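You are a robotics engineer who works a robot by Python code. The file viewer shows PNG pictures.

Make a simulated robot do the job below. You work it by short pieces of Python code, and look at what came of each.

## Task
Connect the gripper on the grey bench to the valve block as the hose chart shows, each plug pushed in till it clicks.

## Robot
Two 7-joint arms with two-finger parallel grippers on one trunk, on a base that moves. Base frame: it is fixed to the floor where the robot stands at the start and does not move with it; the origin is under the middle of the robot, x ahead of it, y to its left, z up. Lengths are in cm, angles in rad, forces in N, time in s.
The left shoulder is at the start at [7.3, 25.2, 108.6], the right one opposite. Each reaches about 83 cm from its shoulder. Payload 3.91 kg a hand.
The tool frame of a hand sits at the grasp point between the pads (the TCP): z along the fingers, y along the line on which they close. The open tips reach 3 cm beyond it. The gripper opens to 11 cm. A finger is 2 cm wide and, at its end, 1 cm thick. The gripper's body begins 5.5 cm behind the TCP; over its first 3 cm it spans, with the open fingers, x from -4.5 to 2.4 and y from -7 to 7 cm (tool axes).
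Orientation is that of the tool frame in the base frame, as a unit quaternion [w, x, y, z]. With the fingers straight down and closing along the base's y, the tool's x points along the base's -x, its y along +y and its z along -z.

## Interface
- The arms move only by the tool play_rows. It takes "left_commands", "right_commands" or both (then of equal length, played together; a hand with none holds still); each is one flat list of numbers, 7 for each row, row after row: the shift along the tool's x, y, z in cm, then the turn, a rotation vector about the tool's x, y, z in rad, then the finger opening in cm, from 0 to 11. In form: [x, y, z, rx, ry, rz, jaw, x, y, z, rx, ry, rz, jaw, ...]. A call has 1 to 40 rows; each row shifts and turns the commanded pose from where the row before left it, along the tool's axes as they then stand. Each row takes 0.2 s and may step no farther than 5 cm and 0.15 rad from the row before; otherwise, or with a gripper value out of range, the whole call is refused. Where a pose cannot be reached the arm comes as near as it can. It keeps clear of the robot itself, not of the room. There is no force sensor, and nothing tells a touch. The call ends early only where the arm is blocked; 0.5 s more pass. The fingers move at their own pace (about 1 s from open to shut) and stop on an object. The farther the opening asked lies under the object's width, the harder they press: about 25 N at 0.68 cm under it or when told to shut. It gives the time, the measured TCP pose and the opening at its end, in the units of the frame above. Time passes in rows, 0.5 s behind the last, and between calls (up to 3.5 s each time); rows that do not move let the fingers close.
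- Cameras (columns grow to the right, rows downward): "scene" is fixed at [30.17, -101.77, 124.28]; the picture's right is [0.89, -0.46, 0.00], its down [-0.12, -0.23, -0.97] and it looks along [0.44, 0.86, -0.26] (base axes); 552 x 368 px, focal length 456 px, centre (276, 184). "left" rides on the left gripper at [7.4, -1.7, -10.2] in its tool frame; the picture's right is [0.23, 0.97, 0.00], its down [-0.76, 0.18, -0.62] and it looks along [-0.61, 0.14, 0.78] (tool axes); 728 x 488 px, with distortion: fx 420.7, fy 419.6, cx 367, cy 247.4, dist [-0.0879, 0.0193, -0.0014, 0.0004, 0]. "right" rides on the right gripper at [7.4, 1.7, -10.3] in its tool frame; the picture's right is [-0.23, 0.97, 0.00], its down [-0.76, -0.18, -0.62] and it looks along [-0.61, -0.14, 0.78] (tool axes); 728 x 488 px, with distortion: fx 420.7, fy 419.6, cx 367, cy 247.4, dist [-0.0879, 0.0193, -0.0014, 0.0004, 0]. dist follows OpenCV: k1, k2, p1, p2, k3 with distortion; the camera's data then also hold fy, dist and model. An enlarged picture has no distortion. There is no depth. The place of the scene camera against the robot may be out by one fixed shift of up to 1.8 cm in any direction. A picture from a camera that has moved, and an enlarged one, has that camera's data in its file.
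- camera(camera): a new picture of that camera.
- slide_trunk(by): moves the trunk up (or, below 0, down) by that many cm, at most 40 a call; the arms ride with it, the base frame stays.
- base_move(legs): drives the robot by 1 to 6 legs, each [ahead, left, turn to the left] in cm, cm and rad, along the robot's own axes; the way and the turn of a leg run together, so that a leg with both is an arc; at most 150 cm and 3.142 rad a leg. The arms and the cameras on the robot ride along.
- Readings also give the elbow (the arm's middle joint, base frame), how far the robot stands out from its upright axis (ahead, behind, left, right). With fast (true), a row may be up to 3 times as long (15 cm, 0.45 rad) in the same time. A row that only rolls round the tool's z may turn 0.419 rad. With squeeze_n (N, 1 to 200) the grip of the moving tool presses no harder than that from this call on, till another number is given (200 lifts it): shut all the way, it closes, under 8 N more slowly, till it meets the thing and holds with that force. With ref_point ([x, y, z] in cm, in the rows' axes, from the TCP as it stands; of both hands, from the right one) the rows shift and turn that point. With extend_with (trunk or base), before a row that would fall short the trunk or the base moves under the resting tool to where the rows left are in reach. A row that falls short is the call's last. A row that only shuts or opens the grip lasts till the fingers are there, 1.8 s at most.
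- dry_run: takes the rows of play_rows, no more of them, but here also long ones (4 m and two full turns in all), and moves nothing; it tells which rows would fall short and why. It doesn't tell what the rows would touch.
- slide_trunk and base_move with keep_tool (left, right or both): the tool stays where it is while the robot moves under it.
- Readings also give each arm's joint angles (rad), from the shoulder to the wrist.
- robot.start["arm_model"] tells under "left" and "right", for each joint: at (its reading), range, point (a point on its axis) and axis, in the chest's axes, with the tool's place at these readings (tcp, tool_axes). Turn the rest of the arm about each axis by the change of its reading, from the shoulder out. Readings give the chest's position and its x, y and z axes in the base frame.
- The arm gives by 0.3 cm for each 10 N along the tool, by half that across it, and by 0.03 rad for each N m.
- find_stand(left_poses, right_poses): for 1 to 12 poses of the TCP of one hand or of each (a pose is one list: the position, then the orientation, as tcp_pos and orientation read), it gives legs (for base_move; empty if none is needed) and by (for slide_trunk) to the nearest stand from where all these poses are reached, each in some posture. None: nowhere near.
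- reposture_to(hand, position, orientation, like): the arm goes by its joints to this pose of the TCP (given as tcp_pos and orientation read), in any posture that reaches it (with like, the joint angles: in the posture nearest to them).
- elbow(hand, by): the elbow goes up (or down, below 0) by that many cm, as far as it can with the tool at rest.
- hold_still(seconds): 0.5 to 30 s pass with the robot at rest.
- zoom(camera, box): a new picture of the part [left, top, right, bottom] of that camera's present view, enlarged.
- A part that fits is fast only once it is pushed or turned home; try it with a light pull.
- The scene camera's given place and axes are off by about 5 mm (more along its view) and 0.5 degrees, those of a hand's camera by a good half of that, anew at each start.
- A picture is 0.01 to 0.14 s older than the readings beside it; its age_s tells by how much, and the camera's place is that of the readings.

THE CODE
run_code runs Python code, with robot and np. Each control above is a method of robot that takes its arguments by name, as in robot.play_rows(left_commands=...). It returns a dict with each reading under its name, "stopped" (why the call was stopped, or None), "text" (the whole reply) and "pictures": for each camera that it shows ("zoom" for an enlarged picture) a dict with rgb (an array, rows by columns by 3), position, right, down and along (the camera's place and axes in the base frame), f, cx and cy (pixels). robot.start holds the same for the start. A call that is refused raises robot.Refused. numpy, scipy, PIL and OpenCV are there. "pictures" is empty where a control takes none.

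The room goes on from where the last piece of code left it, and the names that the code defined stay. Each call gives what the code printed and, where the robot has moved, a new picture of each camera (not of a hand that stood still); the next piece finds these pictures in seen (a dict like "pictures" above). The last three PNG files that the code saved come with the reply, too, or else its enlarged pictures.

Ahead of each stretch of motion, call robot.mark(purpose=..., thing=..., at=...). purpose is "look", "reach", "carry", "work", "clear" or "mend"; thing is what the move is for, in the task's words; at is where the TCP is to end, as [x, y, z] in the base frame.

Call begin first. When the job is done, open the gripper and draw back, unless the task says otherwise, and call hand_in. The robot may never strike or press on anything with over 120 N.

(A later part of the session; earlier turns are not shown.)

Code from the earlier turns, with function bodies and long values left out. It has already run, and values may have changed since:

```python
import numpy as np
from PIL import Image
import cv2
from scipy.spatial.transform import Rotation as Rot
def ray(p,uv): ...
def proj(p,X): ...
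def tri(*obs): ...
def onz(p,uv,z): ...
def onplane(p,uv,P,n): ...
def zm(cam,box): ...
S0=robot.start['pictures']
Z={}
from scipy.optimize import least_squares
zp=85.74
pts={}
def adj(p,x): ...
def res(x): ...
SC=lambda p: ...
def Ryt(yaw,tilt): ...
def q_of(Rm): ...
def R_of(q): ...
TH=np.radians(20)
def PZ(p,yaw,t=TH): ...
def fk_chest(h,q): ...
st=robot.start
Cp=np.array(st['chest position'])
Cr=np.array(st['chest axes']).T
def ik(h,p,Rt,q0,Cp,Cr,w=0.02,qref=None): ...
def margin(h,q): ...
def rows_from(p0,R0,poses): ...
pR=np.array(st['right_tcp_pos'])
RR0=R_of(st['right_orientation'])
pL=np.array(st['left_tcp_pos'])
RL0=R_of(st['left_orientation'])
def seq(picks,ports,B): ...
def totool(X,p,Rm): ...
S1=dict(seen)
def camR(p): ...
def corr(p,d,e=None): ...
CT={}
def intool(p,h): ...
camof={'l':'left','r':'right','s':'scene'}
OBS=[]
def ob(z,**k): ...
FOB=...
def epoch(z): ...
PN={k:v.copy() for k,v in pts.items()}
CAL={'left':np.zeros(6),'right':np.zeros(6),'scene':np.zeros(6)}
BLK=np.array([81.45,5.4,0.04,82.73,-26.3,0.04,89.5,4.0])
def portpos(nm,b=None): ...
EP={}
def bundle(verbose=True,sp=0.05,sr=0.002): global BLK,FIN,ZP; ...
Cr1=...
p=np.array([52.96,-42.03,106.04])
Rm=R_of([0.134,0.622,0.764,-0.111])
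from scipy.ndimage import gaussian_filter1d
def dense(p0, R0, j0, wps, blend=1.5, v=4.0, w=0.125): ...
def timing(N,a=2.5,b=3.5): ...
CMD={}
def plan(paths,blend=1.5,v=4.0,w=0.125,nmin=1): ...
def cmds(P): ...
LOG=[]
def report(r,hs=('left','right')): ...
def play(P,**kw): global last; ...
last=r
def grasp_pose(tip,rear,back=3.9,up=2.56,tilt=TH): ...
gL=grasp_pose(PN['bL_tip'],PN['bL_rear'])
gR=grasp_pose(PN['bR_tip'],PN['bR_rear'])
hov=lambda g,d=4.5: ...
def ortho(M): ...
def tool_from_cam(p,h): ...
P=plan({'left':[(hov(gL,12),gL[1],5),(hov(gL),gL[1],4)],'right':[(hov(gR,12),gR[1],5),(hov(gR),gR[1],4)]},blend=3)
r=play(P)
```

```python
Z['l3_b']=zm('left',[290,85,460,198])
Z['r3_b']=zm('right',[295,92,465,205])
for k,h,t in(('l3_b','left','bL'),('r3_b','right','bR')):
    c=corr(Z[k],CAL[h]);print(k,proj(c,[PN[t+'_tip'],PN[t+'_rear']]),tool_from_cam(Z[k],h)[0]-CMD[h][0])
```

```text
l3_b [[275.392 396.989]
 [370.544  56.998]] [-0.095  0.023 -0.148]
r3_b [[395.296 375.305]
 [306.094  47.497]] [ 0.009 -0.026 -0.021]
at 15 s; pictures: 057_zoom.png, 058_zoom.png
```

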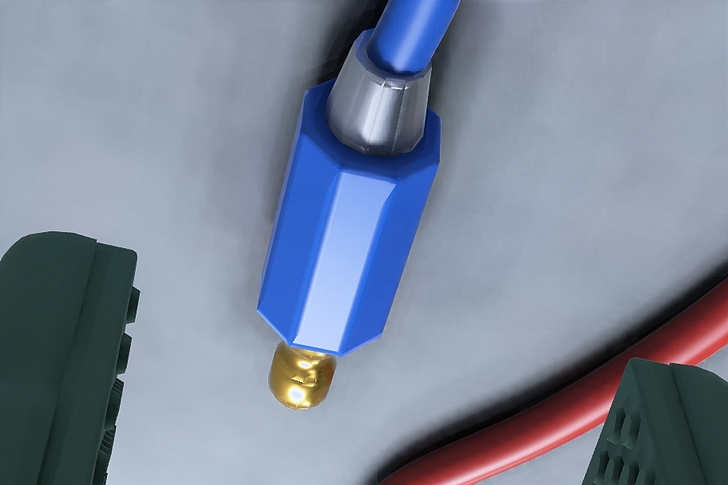

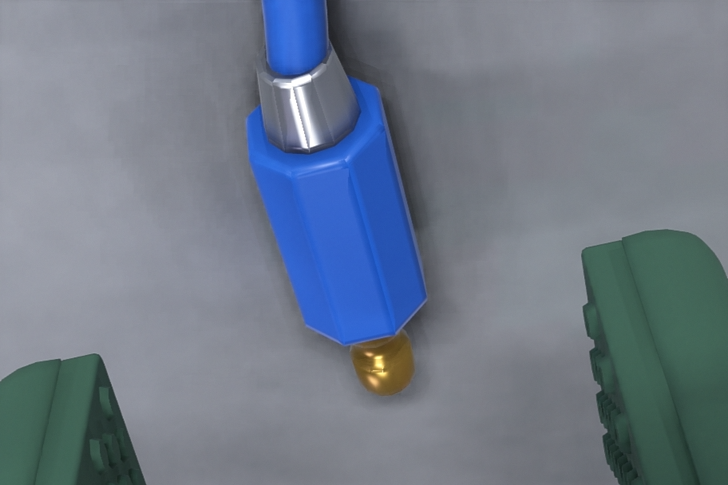

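```python
DIM=np.array([2.6,1.5,0.8,1.5])  # body length, across flats, ferrule, nipple
def plugpt(nm,D=None):
    Lb,W,Lf,Ln=DIM if D is None else D;h=W/2;s=h*np.tan(np.pi/8)
    if nm=='tip':return np.array([Ln,0,0])
    if nm=='rear':return np.array([-Lb-Lf,0,0])
    a=0 if nm[0]=='f' else -Lb;sg=1 if nm[2]=='l' else -1
    return np.array({'t':[a,sg*s,h],'u':[a,sg*h,s],'d':[a,sg*h,-s]}[nm[1]])
def plugworld(pp,z,nm,D=None):
    c,s=np.cos(pp[2]),np.sin(pp[2]);v=plugpt(nm,D);return np.array([pp[0]+c*v[0]-s*v[1],pp[1]+s*v[0]+c*v[1],z+v[2]])
PL={}
for k in('bL','bR','rL','rR','yL','yR'):
    d=PN[k+'_tip']-PN[k+'_rear'];y=np.arctan2(d[1],d[0]);PL[k]=np.r_[PN[k+'_tip'][:2]-1.5*np.array([np.cos(y),np.sin(y)]),y]
def obp(z,plug,sg=2.0,**k):
    for n_,uv in k.items():OBS.append((z,plug+'_'+n_,uv,sg))
obp('l3_b','bL',rtr=(341,166),rtl=(398,178),rur=(301,131),rul=(439,161),rdr=(305,90),rdl=(440,118),ftr=(290,346),ftl=(341,357),fur=(257,310),ful=(384,335))
obp('r3_b','bR',rtr=(291,175),rtl=(350,165),rur=(249,161),rul=(383,124),rdr=(247,118),rdl=(379,87),ftr=(345,346),ftl=(396,335),fur=(305,324),ful=(429,298))
obp('l2_b','bL',rtl=(264,216),ftl=(421,220),rtr=(261,252),ftr=(418,257),rur=(257,272),fur=(412,278))
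obp('r2_b','bR',fur=(320,150),ftr=(360,159),ftl=(406,148),ful=(437,118))
FOB+=[('l3_b',(1,-2.0),(139,252)),('l3_b',(1,2.0),(630,357)),('r3_b',(1,-2.0),(99,353)),('r3_b',(1,2.0),(581,249))]
ZP=85.5
def bundle(verbose=True,sp=0.08,sr=0.002):
    global BLK,ZP,FIN,DIM
    names=sorted({o[1].split('_')[0] for o in OBS if o[1][0] not in'VG'});eps=sorted({epoch(o[0]) for o in OBS if o[0][0]!='s'})
    x0=np.r_[CAL['left'],CAL['right'],CAL['scene'],BLK,ZP,1.0,3.0,DIM,np.concatenate([PL[k] for k in names]),np.concatenate([EP.get(e,np.zeros(6)) for e in eps])]
    def unpack(x):
        c={'left':x[:6],'right':x[6:12],'scene':x[12:18]};b=x[18:26];z=x[26];fa,fz=x[27:29];D=x[29:33]
        P={k:x[33+3*i:36+3*i] for i,k in enumerate(names)};o=33+3*len(names)
        E={e:x[o+6*i:o+6*i+6] for i,e in enumerate(eps)};return c,b,z,fa,fz,D,P,E
    grp={}
    for i,o in enumerate(OBS):grp.setdefault(o[0],[]).append(i)
    UV=np.array([o[2] for o in OBS],float);SG=np.array([o[3] for o in OBS])[:,None]
    def f(x):
        c,b,z,fa,fz,D,P,E=unpack(x);pr=np.zeros_like(UV)
        for k,ii in grp.items():
            X=[portpos(OBS[i][1],b) if OBS[i][1][0] in'VG' else plugworld(P[OBS[i][1].split('_')[0]],z,OBS[i][1].split('_')[1],D) for i in ii]
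            pr[ii]=proj(corr(Z[k],c[camof[k[0]]],E.get(epoch(k))),X)
        r=[((pr-UV)/SG).ravel()]
        for k,(sx,y),uv in FOB:
            h=camof[k[0]];r.append((proj(corr(intool(Z[k],h),c[h]),[sx*fa,y,fz])-uv)/3)
        r=np.concatenate(r);sg=np.r_[[.25]*3,[.005]*3]
        return np.r_[r,c['left']/sg,c['right']/sg,c['scene']/np.r_[[1.2]*3,[.009]*3],(fa-1)/.05,(fz-3)/.08,(b[7]-4)/.01,np.concatenate([E[e]/np.r_[[sp]*3,[sr]*3] for e in eps])]
    s=least_squares(f,x0);c,BLK,ZP,fa,fz,DIM,P,E=unpack(s.x);CAL.update(c);PL.update(P);EP.update(E);FIN=(fa,fz)
    sd=np.sqrt(np.diag(np.linalg.inv(s.jac.T@s.jac)))
    if verbose:
        print('cost',s.cost,'n',len(s.fun))
        for k in c:print(k,c[k][:3],c[k][3:]*1000)
        print('sd',sd[:12]);print('BLK',BLK,'sd',sd[18:26],'zp',ZP,sd[26],'finger',fa,fz,'DIM',DIM)
        for e in eps:print(e,E[e][:3],E[e][3:]*1000)
        for i,o in enumerate(OBS):
            if np.abs(s.fun[2*i:2*i+2]).max()>1.8:print('big',o,s.fun[2*i:2*i+2]*o[3])
        print('finger res',s.fun[2*len(OBS):2*len(OBS)+2*len(FOB)]*3)
bundle();print(PL)
def camtrue(k): return corr(Z[k],CAL[camof[k[0]]],EP.get(epoch(k)))
def tooltrue(k):
    h=camof[k[0]];return tool_from_cam(corr(Z[k],np.zeros(6),EP.get(epoch(k))),h)
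for k,h in(('l3_b','left'),('r3_b','right')):
    p,Rm=tooltrue(k);print(h,p,CMD[h][0],last[h+'_tcp_pos'],Rot.from_matrix(Rm@CMD[h][1].T).as_rotvec()*1000)
```

```text
cost 34.630980879649805 n 249
left [-0.214  0.114  0.184] [ 1.656 -4.59   1.984]
right [-0.404 -0.06  -0.133] [-0.119 -1.938  2.233]
scene [ 0.919 -0.155 -0.804] [-1.79   2.765  3.644]
sd [0.036 0.062 0.06  0.003 0.002 0.001 0.037 0.057 0.061 0.002 0.002 0.001]
BLK [ 81.895   5.263   0.034  83.024 -26.733   0.033  89.237   4.   ] sd [0.099 0.087 0.005 0.087 0.066 0.005 0.134 0.008] zp 85.5227626667938 0.11566382106156663 finger 0.9716308622575573 2.949314777322829 DIM [2.535 1.377 0.88  1.495]
l [-0.003  0.035 -0.001] [ 1.41  -0.006 -0.164]
l2 [-0.042 -0.018 -0.002] [-1.49   0.806 -0.108]
l3 [-0.005 -0.089 -0.004] [-0.66   0.39   0.021]
r [0.019 0.012 0.028] [ 0.389 -0.998 -0.451]
r1 [-0.023  0.011 -0.027] [ 0.577  0.743 -0.201]
r2 [-0.002  0.065 -0.029] [1.229 0.008 0.093]
r3 [ 0.054 -0.01   0.032] [-0.643 -0.669  0.451]
finger res [-1.088  0.918  0.063 -0.026 -0.23   0.053  1.265  0.619 -0.05   1.041 -1.172  0.527  0.492  0.459 -0.405  0.287  5.522  0.501 -5.57  -2.058  4.213 -1.75
 -4.973  0.305]
{'bL': array([62.277, -1.419,  1.772]), 'bR': array([ 73.824, -58.3  ,  -1.37 ]), 'rL': array([57.896, 28.624,  1.614]), 'rR': array([ 60.075, -29.39 ,  -1.531]), 'yL': array([51.215, 28.489,  1.582]), 'yR': array([ 51.948, -29.521,  -1.561])}
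left [62.96  -5.189 92.126] [63.062 -5.117 92.282] [62.81, -5.15, 92.2] [ 0.787  3.533 -3.745]
right [ 73.233 -54.408  92.3  ] [ 73.161 -54.367  92.282] [73.16, -54.53, 92.39] [0.893 4.275 0.37 ]
at 15 s; pictures: none, as the robot has not moved
```

```python
def gpose(pp,z=None,back=2.35,up=2.56,tilt=TH):
    z=ZP if z is None else z;f=np.array([np.cos(pp[2]),np.sin(pp[2]),0])
    return np.array([pp[0],pp[1],z+up])-f*back,Ryt(pp[2],tilt)
for k,h in(('l3_b','left'),('r3_b','right')):
    p,Rm=tooltrue(k);CMD[h]=(p,Rm,4.0)
gL=gpose(PL['bL']);gR=gpose(PL['bR']);print(gL[0],gR[0])
P=plan({'left':[(gL[0],gL[1],2.8)],'right':[(gR[0],gR[1],2.8)]},v=2.0)
for h in P:P[h].append((P[h][-1][0],P[h][-1][1],2.8));P[h].append((P[h][-1][0],P[h][-1][1],0.0))
print(len(P['left']))
robot.mark(purpose='reach',thing='blue hose plugs',at=[float(a) for a in gR[0]])
r=play(P)
Z['l4_b']=zm('left',[280,110,460,230])
Z['r4_b']=zm('right',[290,115,470,235])
```

```text
[62.748 -3.721 88.083] [ 73.355 -55.998  88.083]
6
t 16.4 stopped None chest [22.29, -11.91, 109.86]
left tcp [62.85 -3.55 88.1 ] meas-cmd [0.102 0.171 0.017] rot mrad [-3. -4. -1.] grip 1.27 q [ 2.42  0.2  -2.02  1.72 -1.3   1.5   0.01] elbow [55.92, 17.45, 117.59]
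right tcp [ 73.28 -55.99  88.17] meas-cmd [-0.075  0.008  0.087] rot mrad [-5. -3. -1.] grip 1.27 q [ 2.2   1.   -1.8   1.57 -1.85  1.56 -1.18] elbow [44.58, -63.44, 109.95]
at 16 s; pictures: scene, right, left, 060_zoom.png, 061_zoom.png
```

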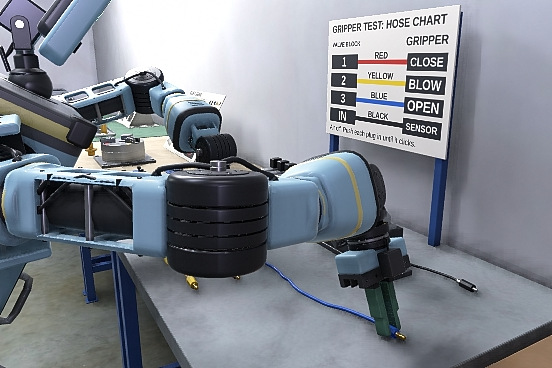

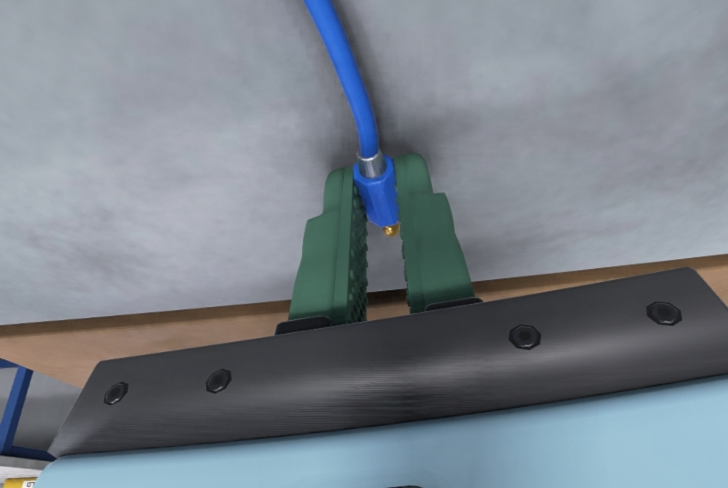

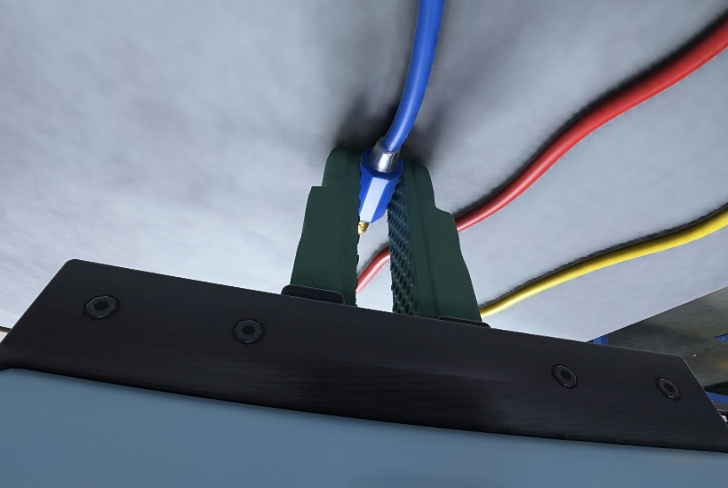

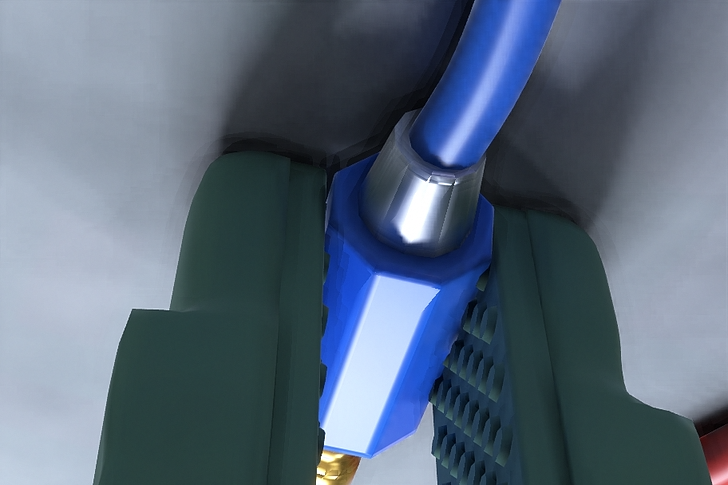

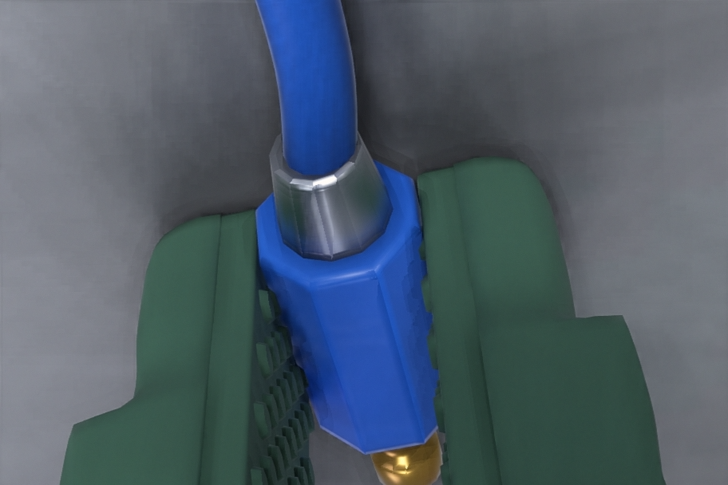

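```python
def plug_in_tool(h,pic,vs,verbose=True):
    c=corr(intool(pic,h),CAL[h]);R0_=Ryt(0,TH).T   # plug axes in the tool frame as planned
    def f(x):
        Rp_=R0_@Rot.from_rotvec(x[3:]).as_matrix()
        X=np.array([x[:3]+Rp_@plugpt(k) for k in vs])
        return np.r_[((proj(c,X)-np.array(list(vs.values())))/2).ravel(),x[1]/0.03,x[3]/0.05,x[5]/0.02,x[4]/0.2]
    s=least_squares(f,np.r_[-1.3,0,3.2,0,0,0]);sd=np.sqrt(np.diag(np.linalg.inv(s.jac.T@s.jac)))
    if verbose:print(h,'plug front in tool',s.x[:3],'rot',s.x[3:],'sd',sd,'rms px',np.sqrt(np.mean((s.fun[:-4]*2)**2)).round(1))
    return s.x[:3],R0_@Rot.from_rotvec(s.x[3:]).as_matrix()
HP={}
HP['left']=plug_in_tool('left',Z['l4_b'],dict(rtr=(376,273),rtl=(440,289),rur=(327,231),rul=(492,263),rdr=(333,177),rdl=(494,207),ftl=(371,458),ful=(416,431)))
HP['right']=plug_in_tool('right',Z['r4_b'],dict(rtr=(313,288),rtl=(377,273),rur=(260,259),rul=(421,228),rdr=(256,208),rdl=(415,179),ftr=(362,454),ftl=(423,443),fur=(318,425)))
NOM=(Ryt(0,TH).T@np.array([2.35,0,-2.56]),Ryt(0,TH).T);print('nominal',NOM[0])
def portpose(nm,gap,hp=NOM,dz=0):
    # tool pose with the plug body's front face 'gap' before the port
    y=BLK[2] if nm[0]=='V' else BLK[5];Rb=Rot.from_rotvec([0,0,y]).as_matrix();Rt=Rb@hp[1].T
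    return portpos(nm)-Rb[:,0]*gap+[0,0,dz]-Rt@hp[0],Rt
def carry(h,nm,lift=5.0,gap=2.7,j=0.0):
    p,Rm,_=CMD[h];a,Ra=portpose(nm,gap);b,_=portpose(nm,gap+3.0,dz=1.0)
    return [(p+[0,0,lift],Rm,j),(b,Ra,j),(a,Ra,j)]
P=plan({'left':carry('left','V2'),'right':carry('right','G0')},blend=2)
print(len(P['left']),robot.dry_run(**cmds(P))['text'])
for a,b in zip(P['left'],P['right']):print(a[0].round(1),b[0].round(1),np.linalg.norm(a[0]-b[0]).round(1))
```

```text
left plug front in tool [-1.409  0.007  3.293] rot [-0.018  0.016 -0.006] sd [0.054 0.018 0.084 0.011 0.009 0.005] rms px 1.6
right plug front in tool [-1.373 -0.035  3.279] rot [ 0.012  0.007 -0.017] sd [0.06  0.015 0.086 0.011 0.009 0.005] rms px 1.1
nominal [-1.333  0.     3.209]
19 every row is in reach
[62.8 -3.7 88.8] [ 73.4 -56.   88.7] 53.3
[62.8 -3.7 91.1] [ 73.4 -55.9  90.6] 53.3
[63.4 -3.7 93. ] [ 73.4 -54.6  92.9] 51.9
[64.2 -3.6 93. ] [ 73.5 -52.6  93. ] 49.9
[65.  -3.6 93. ] [ 73.7 -50.6  93. ] 47.8
[65.8 -3.5 93. ] [ 73.8 -48.6  93. ] 45.8
[66.5 -3.5 93. ] [ 73.9 -46.6  93. ] 43.7
[67.3 -3.4 93. ] [ 74.  -44.6  93. ] 41.7
[68.1 -3.4 92.9] [ 74.1 -42.6  93. ] 39.6
[68.9 -3.3 92.9] [ 74.2 -40.5  92.9] 37.6
[69.6 -3.3 92.9] [ 74.3 -38.5  92.9] 35.6
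[70.4 -3.2 92.9] [ 74.4 -36.5  92.9] 33.5
[71.2 -3.2 92.9] [ 74.6 -34.5  92.9] 31.5
[71.9 -3.1 92.9] [ 74.7 -32.5  92.9] 29.5
[72.7 -3.1 92.8] [ 74.8 -30.5  92.8] 27.5
[73.5 -3.  92.8] [ 75.  -28.5  92.8] 25.5
[75.1 -3.  92.4] [ 76.3 -27.2  92.3] 24.3
[76.6 -2.9 92. ] [ 77.6 -27.   91.9] 24.0
[77.1 -2.9 91.8] [ 78.  -26.9  91.8] 24.0
at 16 s; pictures: scene
```

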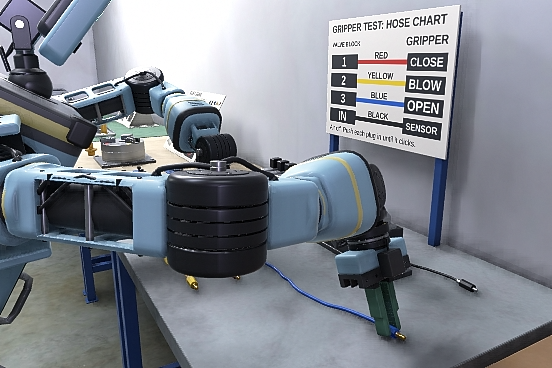

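```python
robot.mark(purpose='carry',thing='blue hose to port 3 and OPEN',at=[float(a) for a in P['right'][-1][0]])
r=play(P)
```

```text
t 20.7 stopped None chest [22.44, -11.95, 109.65]
left tcp [77.03 -2.73 91.78] meas-cmd [-0.093  0.176 -0.017] rot mrad [-4. -1. -1.] grip 1.27 q [ 2.39  0.37 -1.93  1.58 -1.64  1.2  -1.88] elbow [55.05, 22.55, 116.56]
right tcp [ 78.01 -26.83  91.93] meas-cmd [0.033 0.071 0.133] rot mrad [ 0. -5. -1.] grip 1.27 q [ 2.22  0.57 -1.69  1.63 -1.79  1.33 -2.07] elbow [53.93, -52.31, 111.42]
at 21 s; pictures: scene, right, left
```

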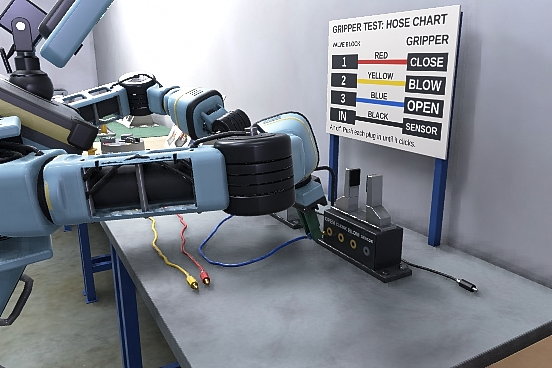

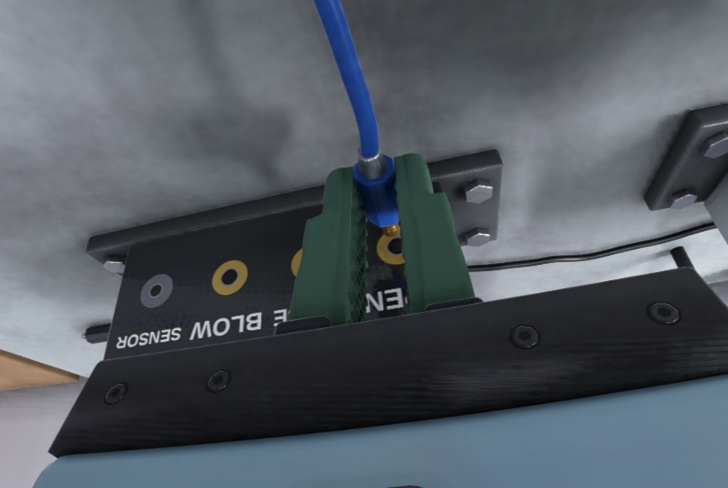

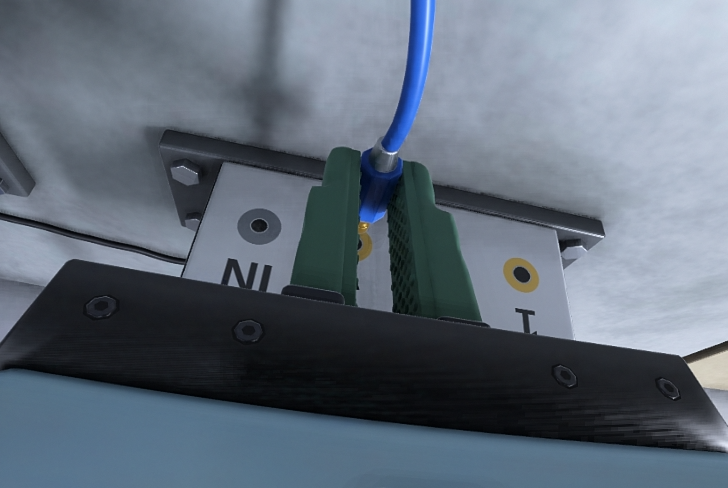

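```python
Z['l5_b']=zm('left',[230,140,440,280])
Z['l5_v']=zm('left',[450,210,610,317])
Z['r5_b']=zm('right',[285,140,495,280])
```

```text
at 21 s; pictures: 067_zoom.png, 068_zoom.png, 069_zoom.png
```

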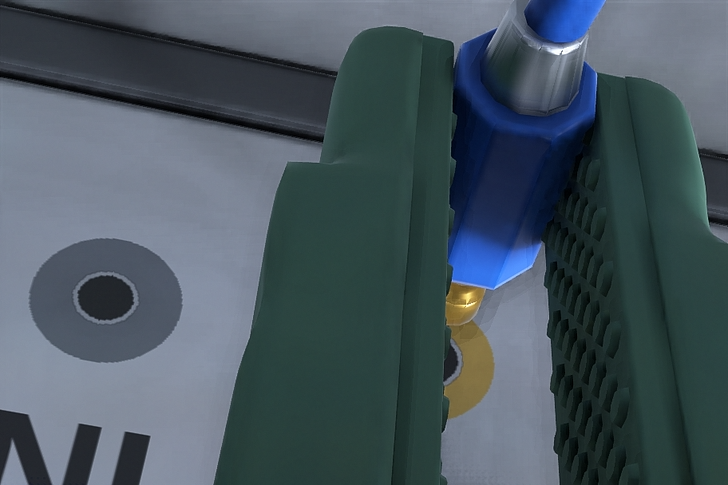

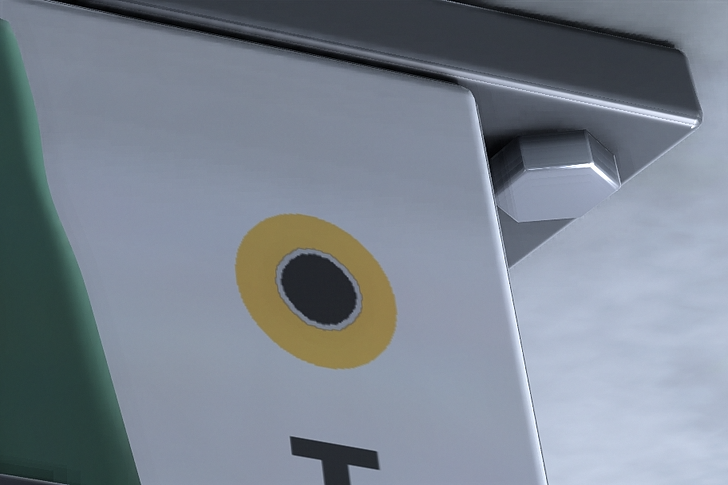

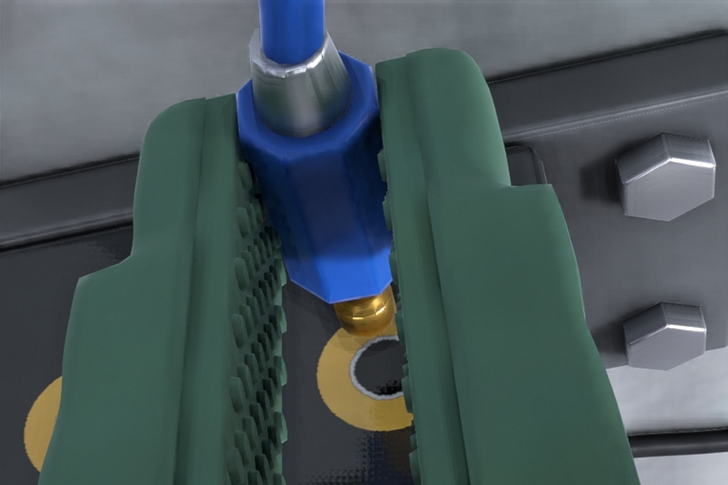

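```python
Z['r5_g']=zm('right',[120,225,310,352])
Z['s5']=zm('scene',[130,190,330,323])
```

```text
at 21 s; pictures: 070_zoom.png, 071_zoom.png
```

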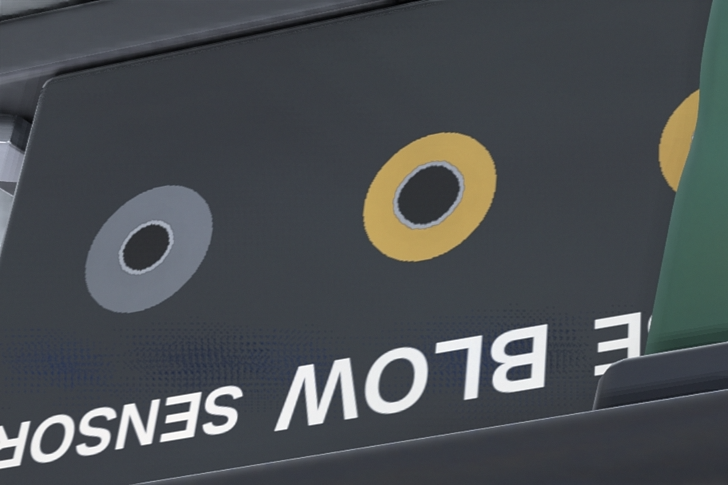

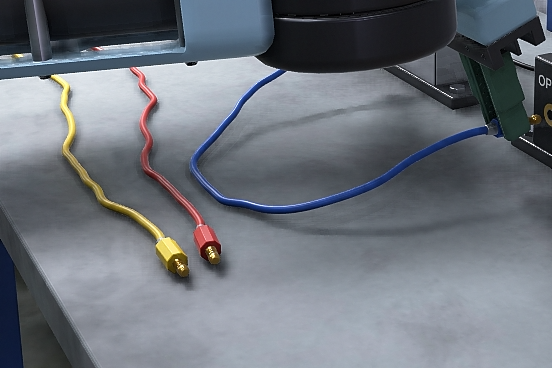

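```python
from scipy.ndimage import map_coordinates
def ring_center(k,nm,uv,r0=0.95,pic=None,cam=None):
    # refine the pixel of a port's centre by the outer edge of its ring (fingers masked by colour)
    c=camtrue(k) if cam is None else cam;img=(Z[k] if pic is None else pic)['rgb'].astype(float)
    y=BLK[2] if nm[0]=='V' else BLK[5];nn=np.array([np.cos(y),np.sin(y),0]);e1=np.array([-nn[1],nn[0],0]);e2=np.array([0,0,1.])
    C=onplane(c,uv,portpos(nm),nn);rad=r0
    for it,wd in enumerate((0.25,0.12,0.08)):
        th=np.linspace(0,2*np.pi,90,endpoint=False);rr=np.linspace(rad-wd,rad+wd,61);E=[]
        for t in th:
            d=np.cos(t)*e1+np.sin(t)*e2;px=proj(c,C+rr[:,None]*d)
            if px.min()<1 or px[:,0].max()>img.shape[1]-2 or px[:,1].max()>img.shape[0]-2:continue
            col=np.stack([map_coordinates(img[:,:,i],[px[:,1]-.5,px[:,0]-.5],order=1) for i in range(3)],1)
            if ((col[:,1]>col[:,0]*1.2)&(col[:,1]>col[:,2]*1.08)).any():continue
            g=np.linalg.norm(gaussian_filter1d(col,2.0,axis=0,order=1),axis=1);i=np.argmax(g[3:-3])+3
            if g[i]<0.6:continue
            E.append([rr[i]*np.cos(t),rr[i]*np.sin(t)])
        E=np.array(E)
        s=least_squares(lambda x:np.r_[(np.hypot(E[:,0]-x[0],E[:,1]-x[1])-x[2])/0.012,(x[2]-r0)/0.01],[0,0,rad],loss='cauchy')
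        C=C+s.x[0]*e1+s.x[1]*e2;rad=s.x[2]
    print(k,nm,'centre',proj(c,C),'r %.3f'%rad,'inliers',int((np.abs(s.fun)<2).sum()),'of',len(E))
    return tuple(proj(c,C))
for k,nm,uv in(('l5_b','V3',(105,298)),('l5_v','V0',(319,289)),('r5_g','G3',(146,247)),('r5_g','G2',(429,195)),('r5_b','G0',(388,367))):
    OBS.append((k,nm,ring_center(k,nm,uv),1.0))
bundle()
def align(h,k,nm,hp,gap):
    p,Rm=tooltrue(k);y=BLK[2] if nm[0]=='V' else BLK[5];Rb=Rot.from_rotvec([0,0,y]).as_matrix()
    tip=p+Rm@(hp[0]+hp[1]@plugpt('tip'))
    print(h,'tip - port (along,left,up)',Rb.T@(tip-portpos(nm)),'axis',Rb.T@Rm@hp[1][:,0],'tool-cmd',p-CMD[h][0])
    return p,Rm
HP['left']=plug_in_tool('left',Z['l5_b'],dict(rtr=(497,128),rtl=(553,143),rur=(455,91),rul=(597,121),rdr=(462,44),rdl=(597,73),ftl=(494,289),ful=(533,265)))
HP['right']=plug_in_tool('right',Z['r5_b'],dict(rtr=(287,163),rtl=(342,150),rur=(240,138),rul=(379,111),rdr=(236,93),rdl=(374,67),ftr=(332,304),ftl=(383,294),fur=(291,280)))
align('left','l5_b','V2',HP['left'],2.7);align('right','r5_b','G0',HP['right'],2.7)
```

```text
l5_b V3 centre [106.76  298.972] r 0.911 inliers 90 of 90
l5_v V0 centre [316.334 289.635] r 0.912 inliers 90 of 90
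r5_g G3 centre [148.766 247.694] r 0.896 inliers 90 of 90
r5_g G2 centre [429.541 195.488] r 0.897 inliers 90 of 90
r5_b G0 centre [386.429 368.274] r 0.897 inliers 45 of 53
cost 38.24744217715656 n 271
left [-0.211  0.104  0.168] [ 0.301 -4.719  1.502]
right [-0.407 -0.066 -0.15 ] [-0.966 -1.806  2.603]
scene [ 0.927 -0.226 -0.802] [-1.671  2.813  3.075]
sd [0.033 0.061 0.058 0.003 0.002 0.001 0.034 0.056 0.059 0.002 0.002 0.001]
BLK [ 81.911   5.269   0.034  83.057 -26.712   0.035  89.319   3.999] sd [0.07  0.057 0.004 0.064 0.049 0.003 0.088 0.008] zp 85.59561209216827 0.08998976829207964 finger 0.9724275358222562 2.93519529716655 DIM [2.532 1.373 0.876 1.496]
l [-0.002  0.031 -0.001] [ 1.242 -0.017 -0.251]
l2 [-0.043 -0.021  0.009] [-1.506  0.699  0.318]
l3 [ 0.01  -0.069  0.012] [-0.383  0.313 -0.116]
l5 [0.038 0.006 0.049] [ 0.132 -0.701 -0.041]
r [0.022 0.023 0.029] [ 0.223 -1.292 -0.01 ]
r1 [-0.007  0.016 -0.019] [0.545 0.357 0.107]
r2 [ 0.015  0.068 -0.027] [ 1.255 -0.292  0.272]
r3 [ 0.076 -0.022  0.049] [-0.892 -0.856  0.652]
r5 [-0.112 -0.027 -0.102] [-0.03   1.679 -0.981]
finger res [-0.954  1.29   0.336  0.297 -0.459  0.148  1.036  0.717  0.123  0.658 -0.99   0.171  0.506  0.537 -0.615  0.29   5.657  0.298 -5.49  -2.108  4.236 -1.488
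 -5.071  0.478]
left plug front in tool [-1.346  0.013  3.208] rot [-0.006  0.014 -0.003] sd [0.061 0.02  0.094 0.013 0.011 0.006] rms px 1.4
right plug front in tool [-1.31  -0.002  3.156] rot [ 0.002  0.016 -0.011] sd [0.069 0.016 0.097 0.012 0.01  0.006] rms px 1.0
left tip - port (along,left,up) [-1.252  0.04  -0.012] axis [ 1.    -0.003 -0.013] tool-cmd [-0.046  0.048  0.086]
right tip - port (along,left,up) [-1.222  0.003  0.002] axis [ 1.    -0.014 -0.013] tool-cmd [0.045 0.048 0.055]
at 21 s; pictures: none, as the robot has not moved
```

```python
def mixhp(hp,wt=0.6):
    p=wt*hp[0]+(1-wt)*NOM[0];Rr=Rot.from_matrix([hp[1],NOM[1]]).mean(weights=[wt,1-wt]).as_matrix();return p,Rr
HPm={h:mixhp(HP[h]) for h in HP}
for k,h in(('l5_b','left'),('r5_b','right')):
    p,Rm=tooltrue(k);CMD[h]=(p,Rm,0.0)
PORT={'left':'V2','right':'G0'}
def togap(hs,gaps,v=1.0,**kw):
    return plan({h:[(*portpose(PORT[h],g,HPm[h]),0.0) for g in gaps] for h in hs},v=v,blend=0.2,**kw)
P=togap(['left','right'],[1.9,0.8],v=0.8);print(len(P['left']))
robot.mark(purpose='work',thing='blue plugs into port 3 and OPEN',at=[float(a) for a in P['right'][-1][0]])
r=play(P)
Z['l6_b']=zm('left',[230,140,440,280])
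Z['r6_b']=zm('right',[285,140,495,280])
```

```text
5
t 22.1 stopped None chest [22.14, -11.98, 109.47]
left tcp [78.87 -2.78 91.97] meas-cmd [-0.141  0.074  0.113] rot mrad [-0.  5.  1.] grip 1.27 q [ 2.37  0.34 -1.92  1.49 -1.63  1.2  -1.94] elbow [55.45, 21.75, 115.82]
right tcp [ 79.52 -26.79  91.81] meas-cmd [-0.388  0.042 -0.021] rot mrad [-2. -3.  1.] grip 1.27 q [ 2.21  0.54 -1.68  1.56 -1.79  1.32 -2.12] elbow [54.35, -51.69, 111.3]
at 22 s; pictures: scene, right, left, 073_zoom.png, 074_zoom.png
```

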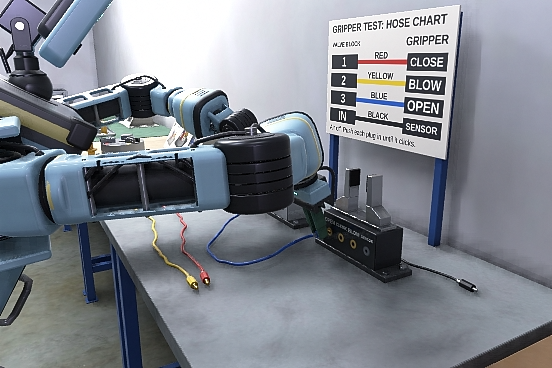

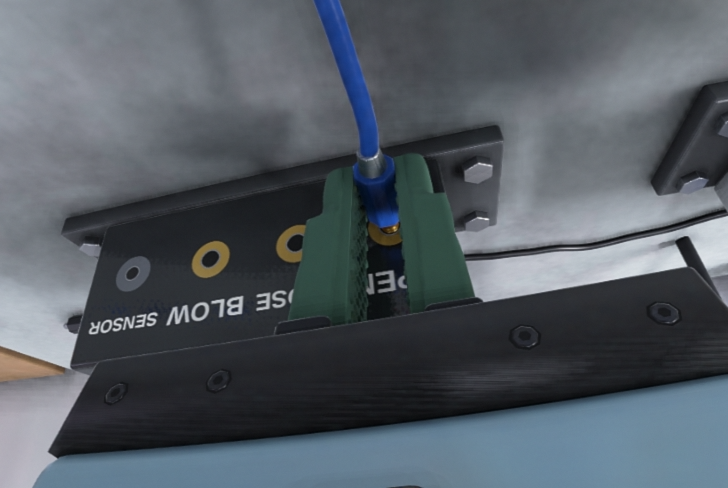

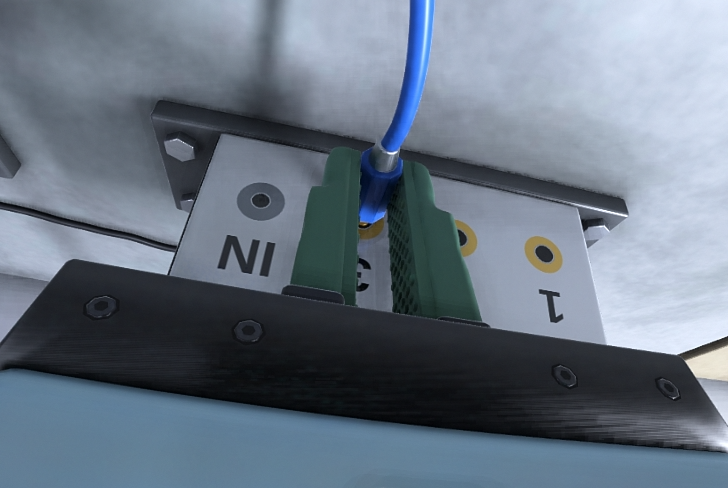

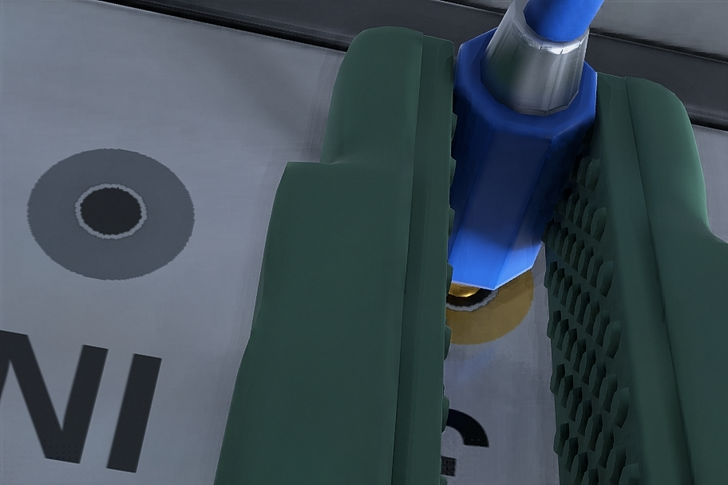

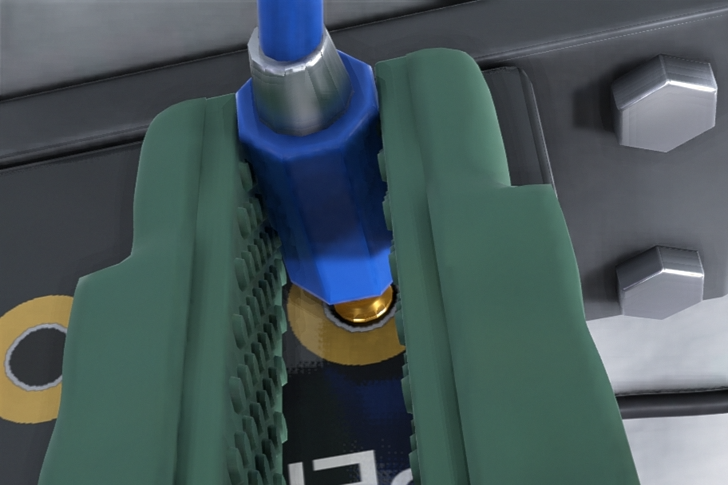

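```python
def ring_fit(img,c,nm,r0=0.9):
    img=img.astype(float)
    y=BLK[2] if nm[0]=='V' else BLK[5];nn=np.array([np.cos(y),np.sin(y),0]);e1=np.array([-nn[1],nn[0],0]);e2=np.array([0,0,1.])
    C=portpos(nm).copy();rad=r0
    for it,wd in enumerate((0.36,0.2,0.1,0.08)):
        th=np.linspace(0,2*np.pi,90,endpoint=False);rr=np.linspace(rad-wd,rad+wd,61);E=[]
        for t in th:
            d=np.cos(t)*e1+np.sin(t)*e2;px=proj(c,C+rr[:,None]*d)
            if px.min()<1 or px[:,0].max()>img.shape[1]-2 or px[:,1].max()>img.shape[0]-2:continue
            col=np.stack([map_coordinates(img[:,:,i],[px[:,1]-.5,px[:,0]-.5],order=1) for i in range(3)],1)
            if ((col[:,1]>col[:,0]*1.2)&(col[:,1]>col[:,2]*1.08)).any():continue
            if nm[1]!='3': g=-gaussian_filter1d((col[:,0]-col[:,2])/(col.sum(1)+20)*300,2.0,order=1)
            else: g=gaussian_filter1d(col.mean(1),2.0,order=1)*(1 if nm[0]=='V' else -1)
            i=np.argmax(g[3:-3])+3
            if g[i]<0.5:continue
            E.append([rr[i]*np.cos(t),rr[i]*np.sin(t)])
        if len(E)<15:return None
        E=np.array(E)
        s=least_squares(lambda x:np.r_[(np.hypot(E[:,0]-x[0],E[:,1]-x[1])-x[2])/(0.015 if it else 0.05),(x[2]-r0)/0.01],[0,0,rad],loss='cauchy')
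        C=C+s.x[0]*e1+s.x[1]*e2;rad=s.x[2]
    return proj(c,C),rad,int((np.abs(s.fun)<1.5).sum())
def locate(h,blk,verbose=True,skip=(),minin=38):
    full=robot.camera(camera=h)['pictures'][h];c0=corr(full,CAL[h]);obs=[]
    # prior: mean of camera reading, TCP reading and command
    pc,Rc=tool_from_cam(full,h);pm=np.array(last[h+'_tcp_pos']);Rm=R_of(last[h+'_orientation'])
    p0=(pc+pm)/2;R0_=Rot.from_matrix([Rc,Rm,CMD[h][1]]).mean().as_matrix()
    def cam_at(pic,p,Rt):
        q=dict(pic);q['position']=p+Rt@CT[h][0];q['right'],q['down'],q['along']=(Rt@CT[h][1]).T;return corr(q,CAL[h])
    for i in range(4):
        nm=blk+str(i)
        if nm in skip:continue
        u,v=proj(cam_at(full,p0,R0_),portpos(nm))
        if not(30<u<700 and 20<v<330):continue
        u=np.clip(u,65,663);v=np.clip(v,45,440)
        z=zm(h,[u-63,v-42,u+63,v+42]);f=ring_fit(z['rgb'],cam_at(z,p0,R0_),nm)
        if f is not None and f[2]>=minin:obs.append((z,nm,f))
    def res(x):
        p=p0+x[:3];Rt=Rot.from_rotvec(x[3:]).as_matrix()@R0_
        return np.r_[np.concatenate([(proj(cam_at(z,p,Rt),portpos(nm))-f[0])/(1.2 if f[2]>70 else 2.5) for z,nm,f in obs]),x[:3]/0.09,x[3:]/0.002]
    if not obs:print(h,'no rings');return p0,R0_
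    s=least_squares(res,np.zeros(6))
    if verbose:print(h,'rings',[(nm,round(f[1],3),f[2]) for z,nm,f in obs],'corr',s.x[:3],(s.x[3:]*1000).round(1),'cost %.1f'%s.cost)
    return p0+s.x[:3],Rot.from_rotvec(s.x[3:]).as_matrix()@R0_
def gapnow(h,skip=()):
    nm=PORT[h];p,Rm=locate(h,nm[0],skip=(nm,)+tuple(skip));hp=HPm[h];y=BLK[2] if nm[0]=='V' else BLK[5];Rb=Rot.from_rotvec([0,0,y]).as_matrix()
    a=Rb.T@(p+Rm@hp[0]-portpos(nm));b=Rb.T@(CMD[h][0]+CMD[h][1]@hp[0]-portpos(nm))
    print(h,'plug front - port',a,'commanded',b,'axis',Rb.T@Rm@hp[1][:,0]);return p,Rm
gapnow('left');gapnow('right');
```

```text
left rings [('V0', np.float64(0.903), 91), ('V1', np.float64(0.898), 45), ('V3', np.float64(0.906), 91)] corr [-0.036 -0.076 -0.07 ] [-0.2  0.2 -0.1] cost 0.8
left plug front - port [-0.953 -0.03   0.036] commanded [-0.8  0.   0. ] axis [ 1.    -0.001 -0.003]
right rings [('G1', np.float64(0.92), 55), ('G2', np.float64(0.922), 90), ('G3', np.float64(0.911), 91)] corr [ 0.022 -0.04   0.047] [-0.2 -0.1 -0. ] cost 0.4
right plug front - port [-1.141  0.068  0.056] commanded [-0.8 -0.   0. ] axis [1.    0.    0.002]
at 22 s; pictures: 081_zoom.png, 082_zoom.png, 083_zoom.png
```

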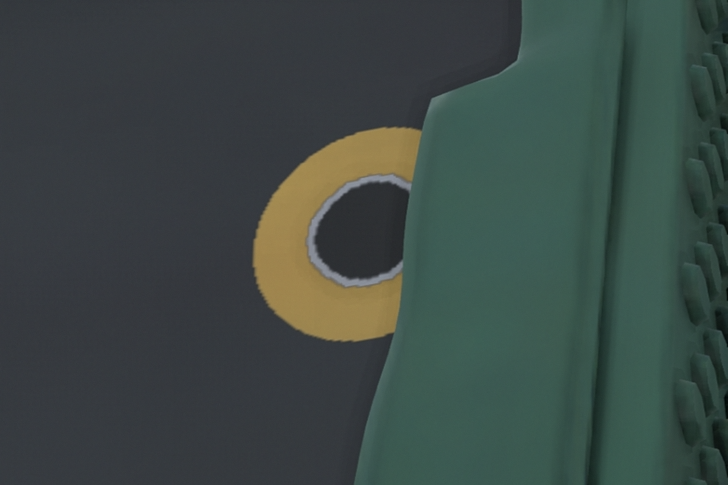

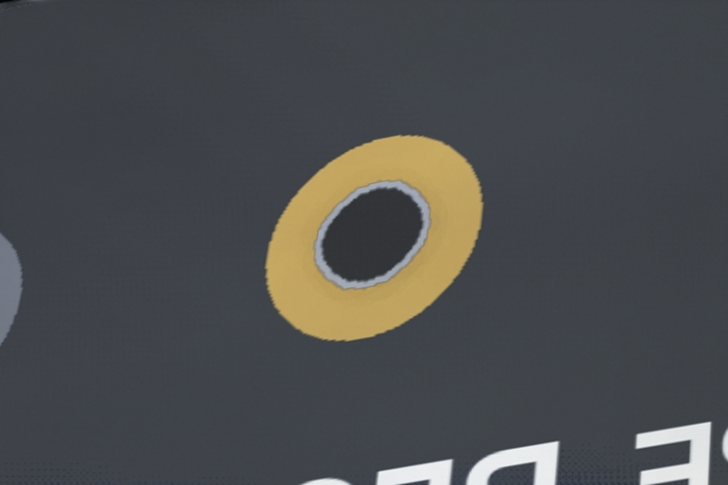

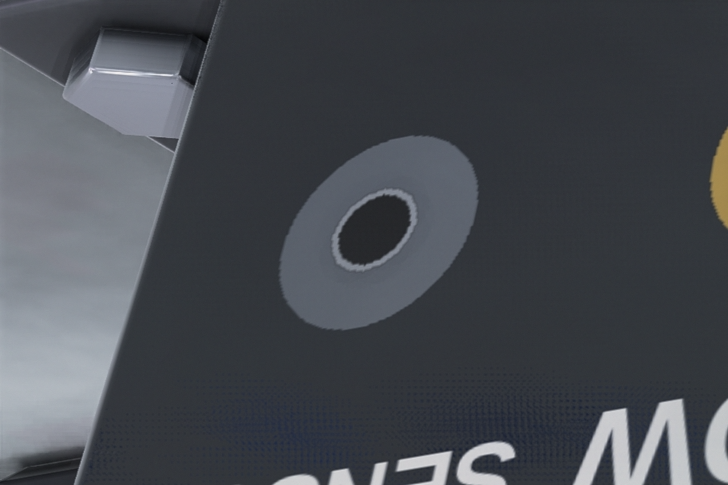

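```python
def cam_at(h,pic,p,Rt):
    q=dict(pic);q['position']=p+Rt@CT[h][0];q['right'],q['down'],q['along']=(Rt@CT[h][1]).T;return corr(q,CAL[h])
def overlay(h,p,Rm,box,fn):
    z=zm(h,box);c=cam_at(h,z,p,Rm);im=np.ascontiguousarray(z['rgb'].copy());nm=PORT[h];hp=HPm[h]
    y=BLK[2] if nm[0]=='V' else BLK[5];Rb=Rot.from_rotvec([0,0,y]).as_matrix();th=np.linspace(0,2*np.pi,40)
    def dots(X,col):
        for u in proj(c,X):cv2.circle(im,(int(round(u[0])),int(round(u[1]))),1,col,-1)
    for rr in(0.9,0.45):dots([portpos(nm)+Rb@[0,rr*np.cos(t),rr*np.sin(t)] for t in th],(255,0,0))
    g=(Rb.T@(portpos(nm)-p-Rm@hp[0]))[0]
    dots([p+Rm@(hp[0]+hp[1]@[g,.37*np.cos(t),.37*np.sin(t)]) for t in th],(0,255,0))
    dots([p+Rm@(hp[0]+hp[1]@plugpt(k)) for k in('ftl','ftr','ful','fur','rtl','rtr','rul','rur')],(255,255,0))
    Image.fromarray(np.vstack([z['rgb'],im])).save(fn)
TP={h:gapnow(h) for h in('left','right')}
overlay('left',*TP['left'],[320,185,420,252],'oL.png');overlay('right',*TP['right'],[335,185,435,252],'oR.png')
for i in(-2,-1):
    c,rr=LOG[i];C_=np.array([22.35,-11.88,109.66]);Cr_=ortho(np.array(rr['chest axes']).T)
    for h in('left','right'):print(h,Cr1@fk_chest(h,rr[h+'_joint angles'])[0]+C_,c[h][0],rr['chest position'],rr['chest axes'][0])
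```

```text
left rings [('V0', np.float64(0.903), 91), ('V1', np.float64(0.901), 45), ('V3', np.float64(0.906), 91)] corr [-0.037 -0.076 -0.07 ] [-0.2  0.2 -0.2] cost 0.8
left plug front - port [-0.954 -0.03   0.037] commanded [-0.8  0.   0. ] axis [ 1.    -0.001 -0.003]
right rings [('G1', np.float64(0.92), 55), ('G2', np.float64(0.922), 90), ('G3', np.float64(0.911), 91)] corr [ 0.022 -0.039  0.047] [-0.2 -0.1 -0. ] cost 0.4
right plug front - port [-1.141  0.068  0.056] commanded [-0.8 -0.   0. ] axis [1.    0.    0.002]
left [77.012 -2.82  91.969] [77.123 -2.906 91.797] [22.44, -11.95, 109.65] [0.8591, 0.0042, -0.5118]
right [ 77.954 -26.945  91.956] [ 77.977 -26.901  91.797] [22.44, -11.95, 109.65] [0.8591, 0.0042, -0.5118]
left [78.994 -2.782 91.99 ] [79.011 -2.854 91.857] [22.14, -11.98, 109.47] [0.8596, 0.0042, -0.5109]
right [ 79.631 -26.738  91.982] [ 79.908 -26.832  91.831] [22.14, -11.98, 109.47] [0.8596, 0.0042, -0.5109]
at 22 s; pictures: oL.png, oR.png
```

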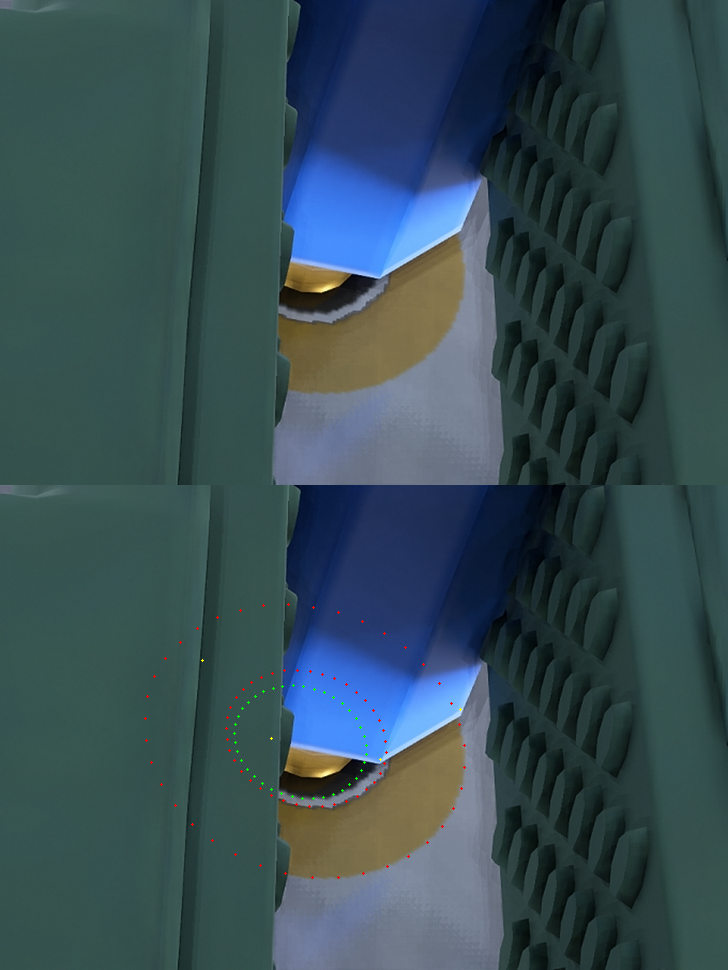

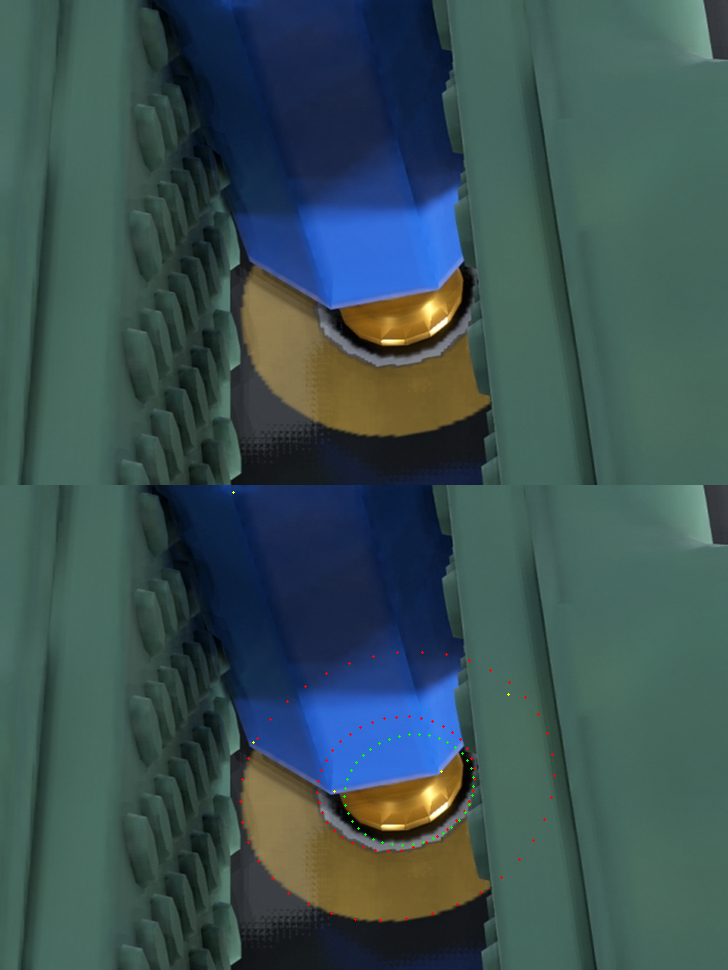

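```python
OFF={'left':np.array([0,-0.03,0.035]),'right':np.array([0,0.07,0.055])}
def togap(hs,gaps,v=1.0,hold=0,**kw):
    out={}
    for h in hs:
        w_=[]
        for g in gaps:
            p,Rm=portpose(PORT[h],g,HPm[h]);w_.append((p+OFF[h],Rm,0.0))
        out[h]=w_
    P=plan(out,v=v,blend=0.1,**kw)
    for h in P:P[h]+= [P[h][-1]]*hold
    return P
P=togap(['left','right'],[0.7,-0.25],v=0.5);print(len(P['left']))
robot.mark(purpose='work',thing='blue plugs into port 3 and OPEN',at=[float(a) for a in P['right'][-1][0]])
r=play(P)
TP={h:gapnow(h) for h in('left','right')}
overlay('left',*TP['left'],[300,140,450,240],'oL.png');overlay('right',*TP['right'],[305,145,455,245],'oR.png')
```

```text
4
t 23.3 stopped None chest [22.21, -12.0, 109.4]
left tcp [79.56 -2.91 91.92] meas-cmd [-0.501 -0.062  0.028] rot mrad [4. 7. 2.] grip 1.27 q [ 2.37  0.32 -1.92  1.44 -1.62  1.2  -1.97] elbow [55.45, 21.31, 115.73]
right tcp [ 80.43 -26.83  91.95] meas-cmd [-0.527 -0.104  0.064] rot mrad [-6.  7. -0.] grip 1.27 q [ 2.22  0.52 -1.7   1.51 -1.77  1.31 -2.15] elbow [54.67, -50.97, 111.09]
left rings [('V0', np.float64(0.907), 91), ('V1', np.float64(0.905), 64), ('V3', np.float64(0.911), 91)] corr [ 0.02   0.048 -0.049] [ 0.7  0.1 -0.5] cost 0.5
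left plug front - port [-0.214 -0.031  0.049] commanded [ 0.249 -0.03   0.035] axis [ 1.     0.    -0.005]
right rings [('G1', np.float64(0.909), 67), ('G2', np.float64(0.912), 91), ('G3', np.float64(0.902), 91)] corr [-0.094  0.032 -0.059] [-0.   0.2 -0.6] cost 1.0
right plug front - port [-0.404  0.057  0.06 ] commanded [0.252 0.07  0.055] axis [ 1.    -0.001 -0.005]
at 23 s; pictures: scene, right, left, oL.png, oR.png
```

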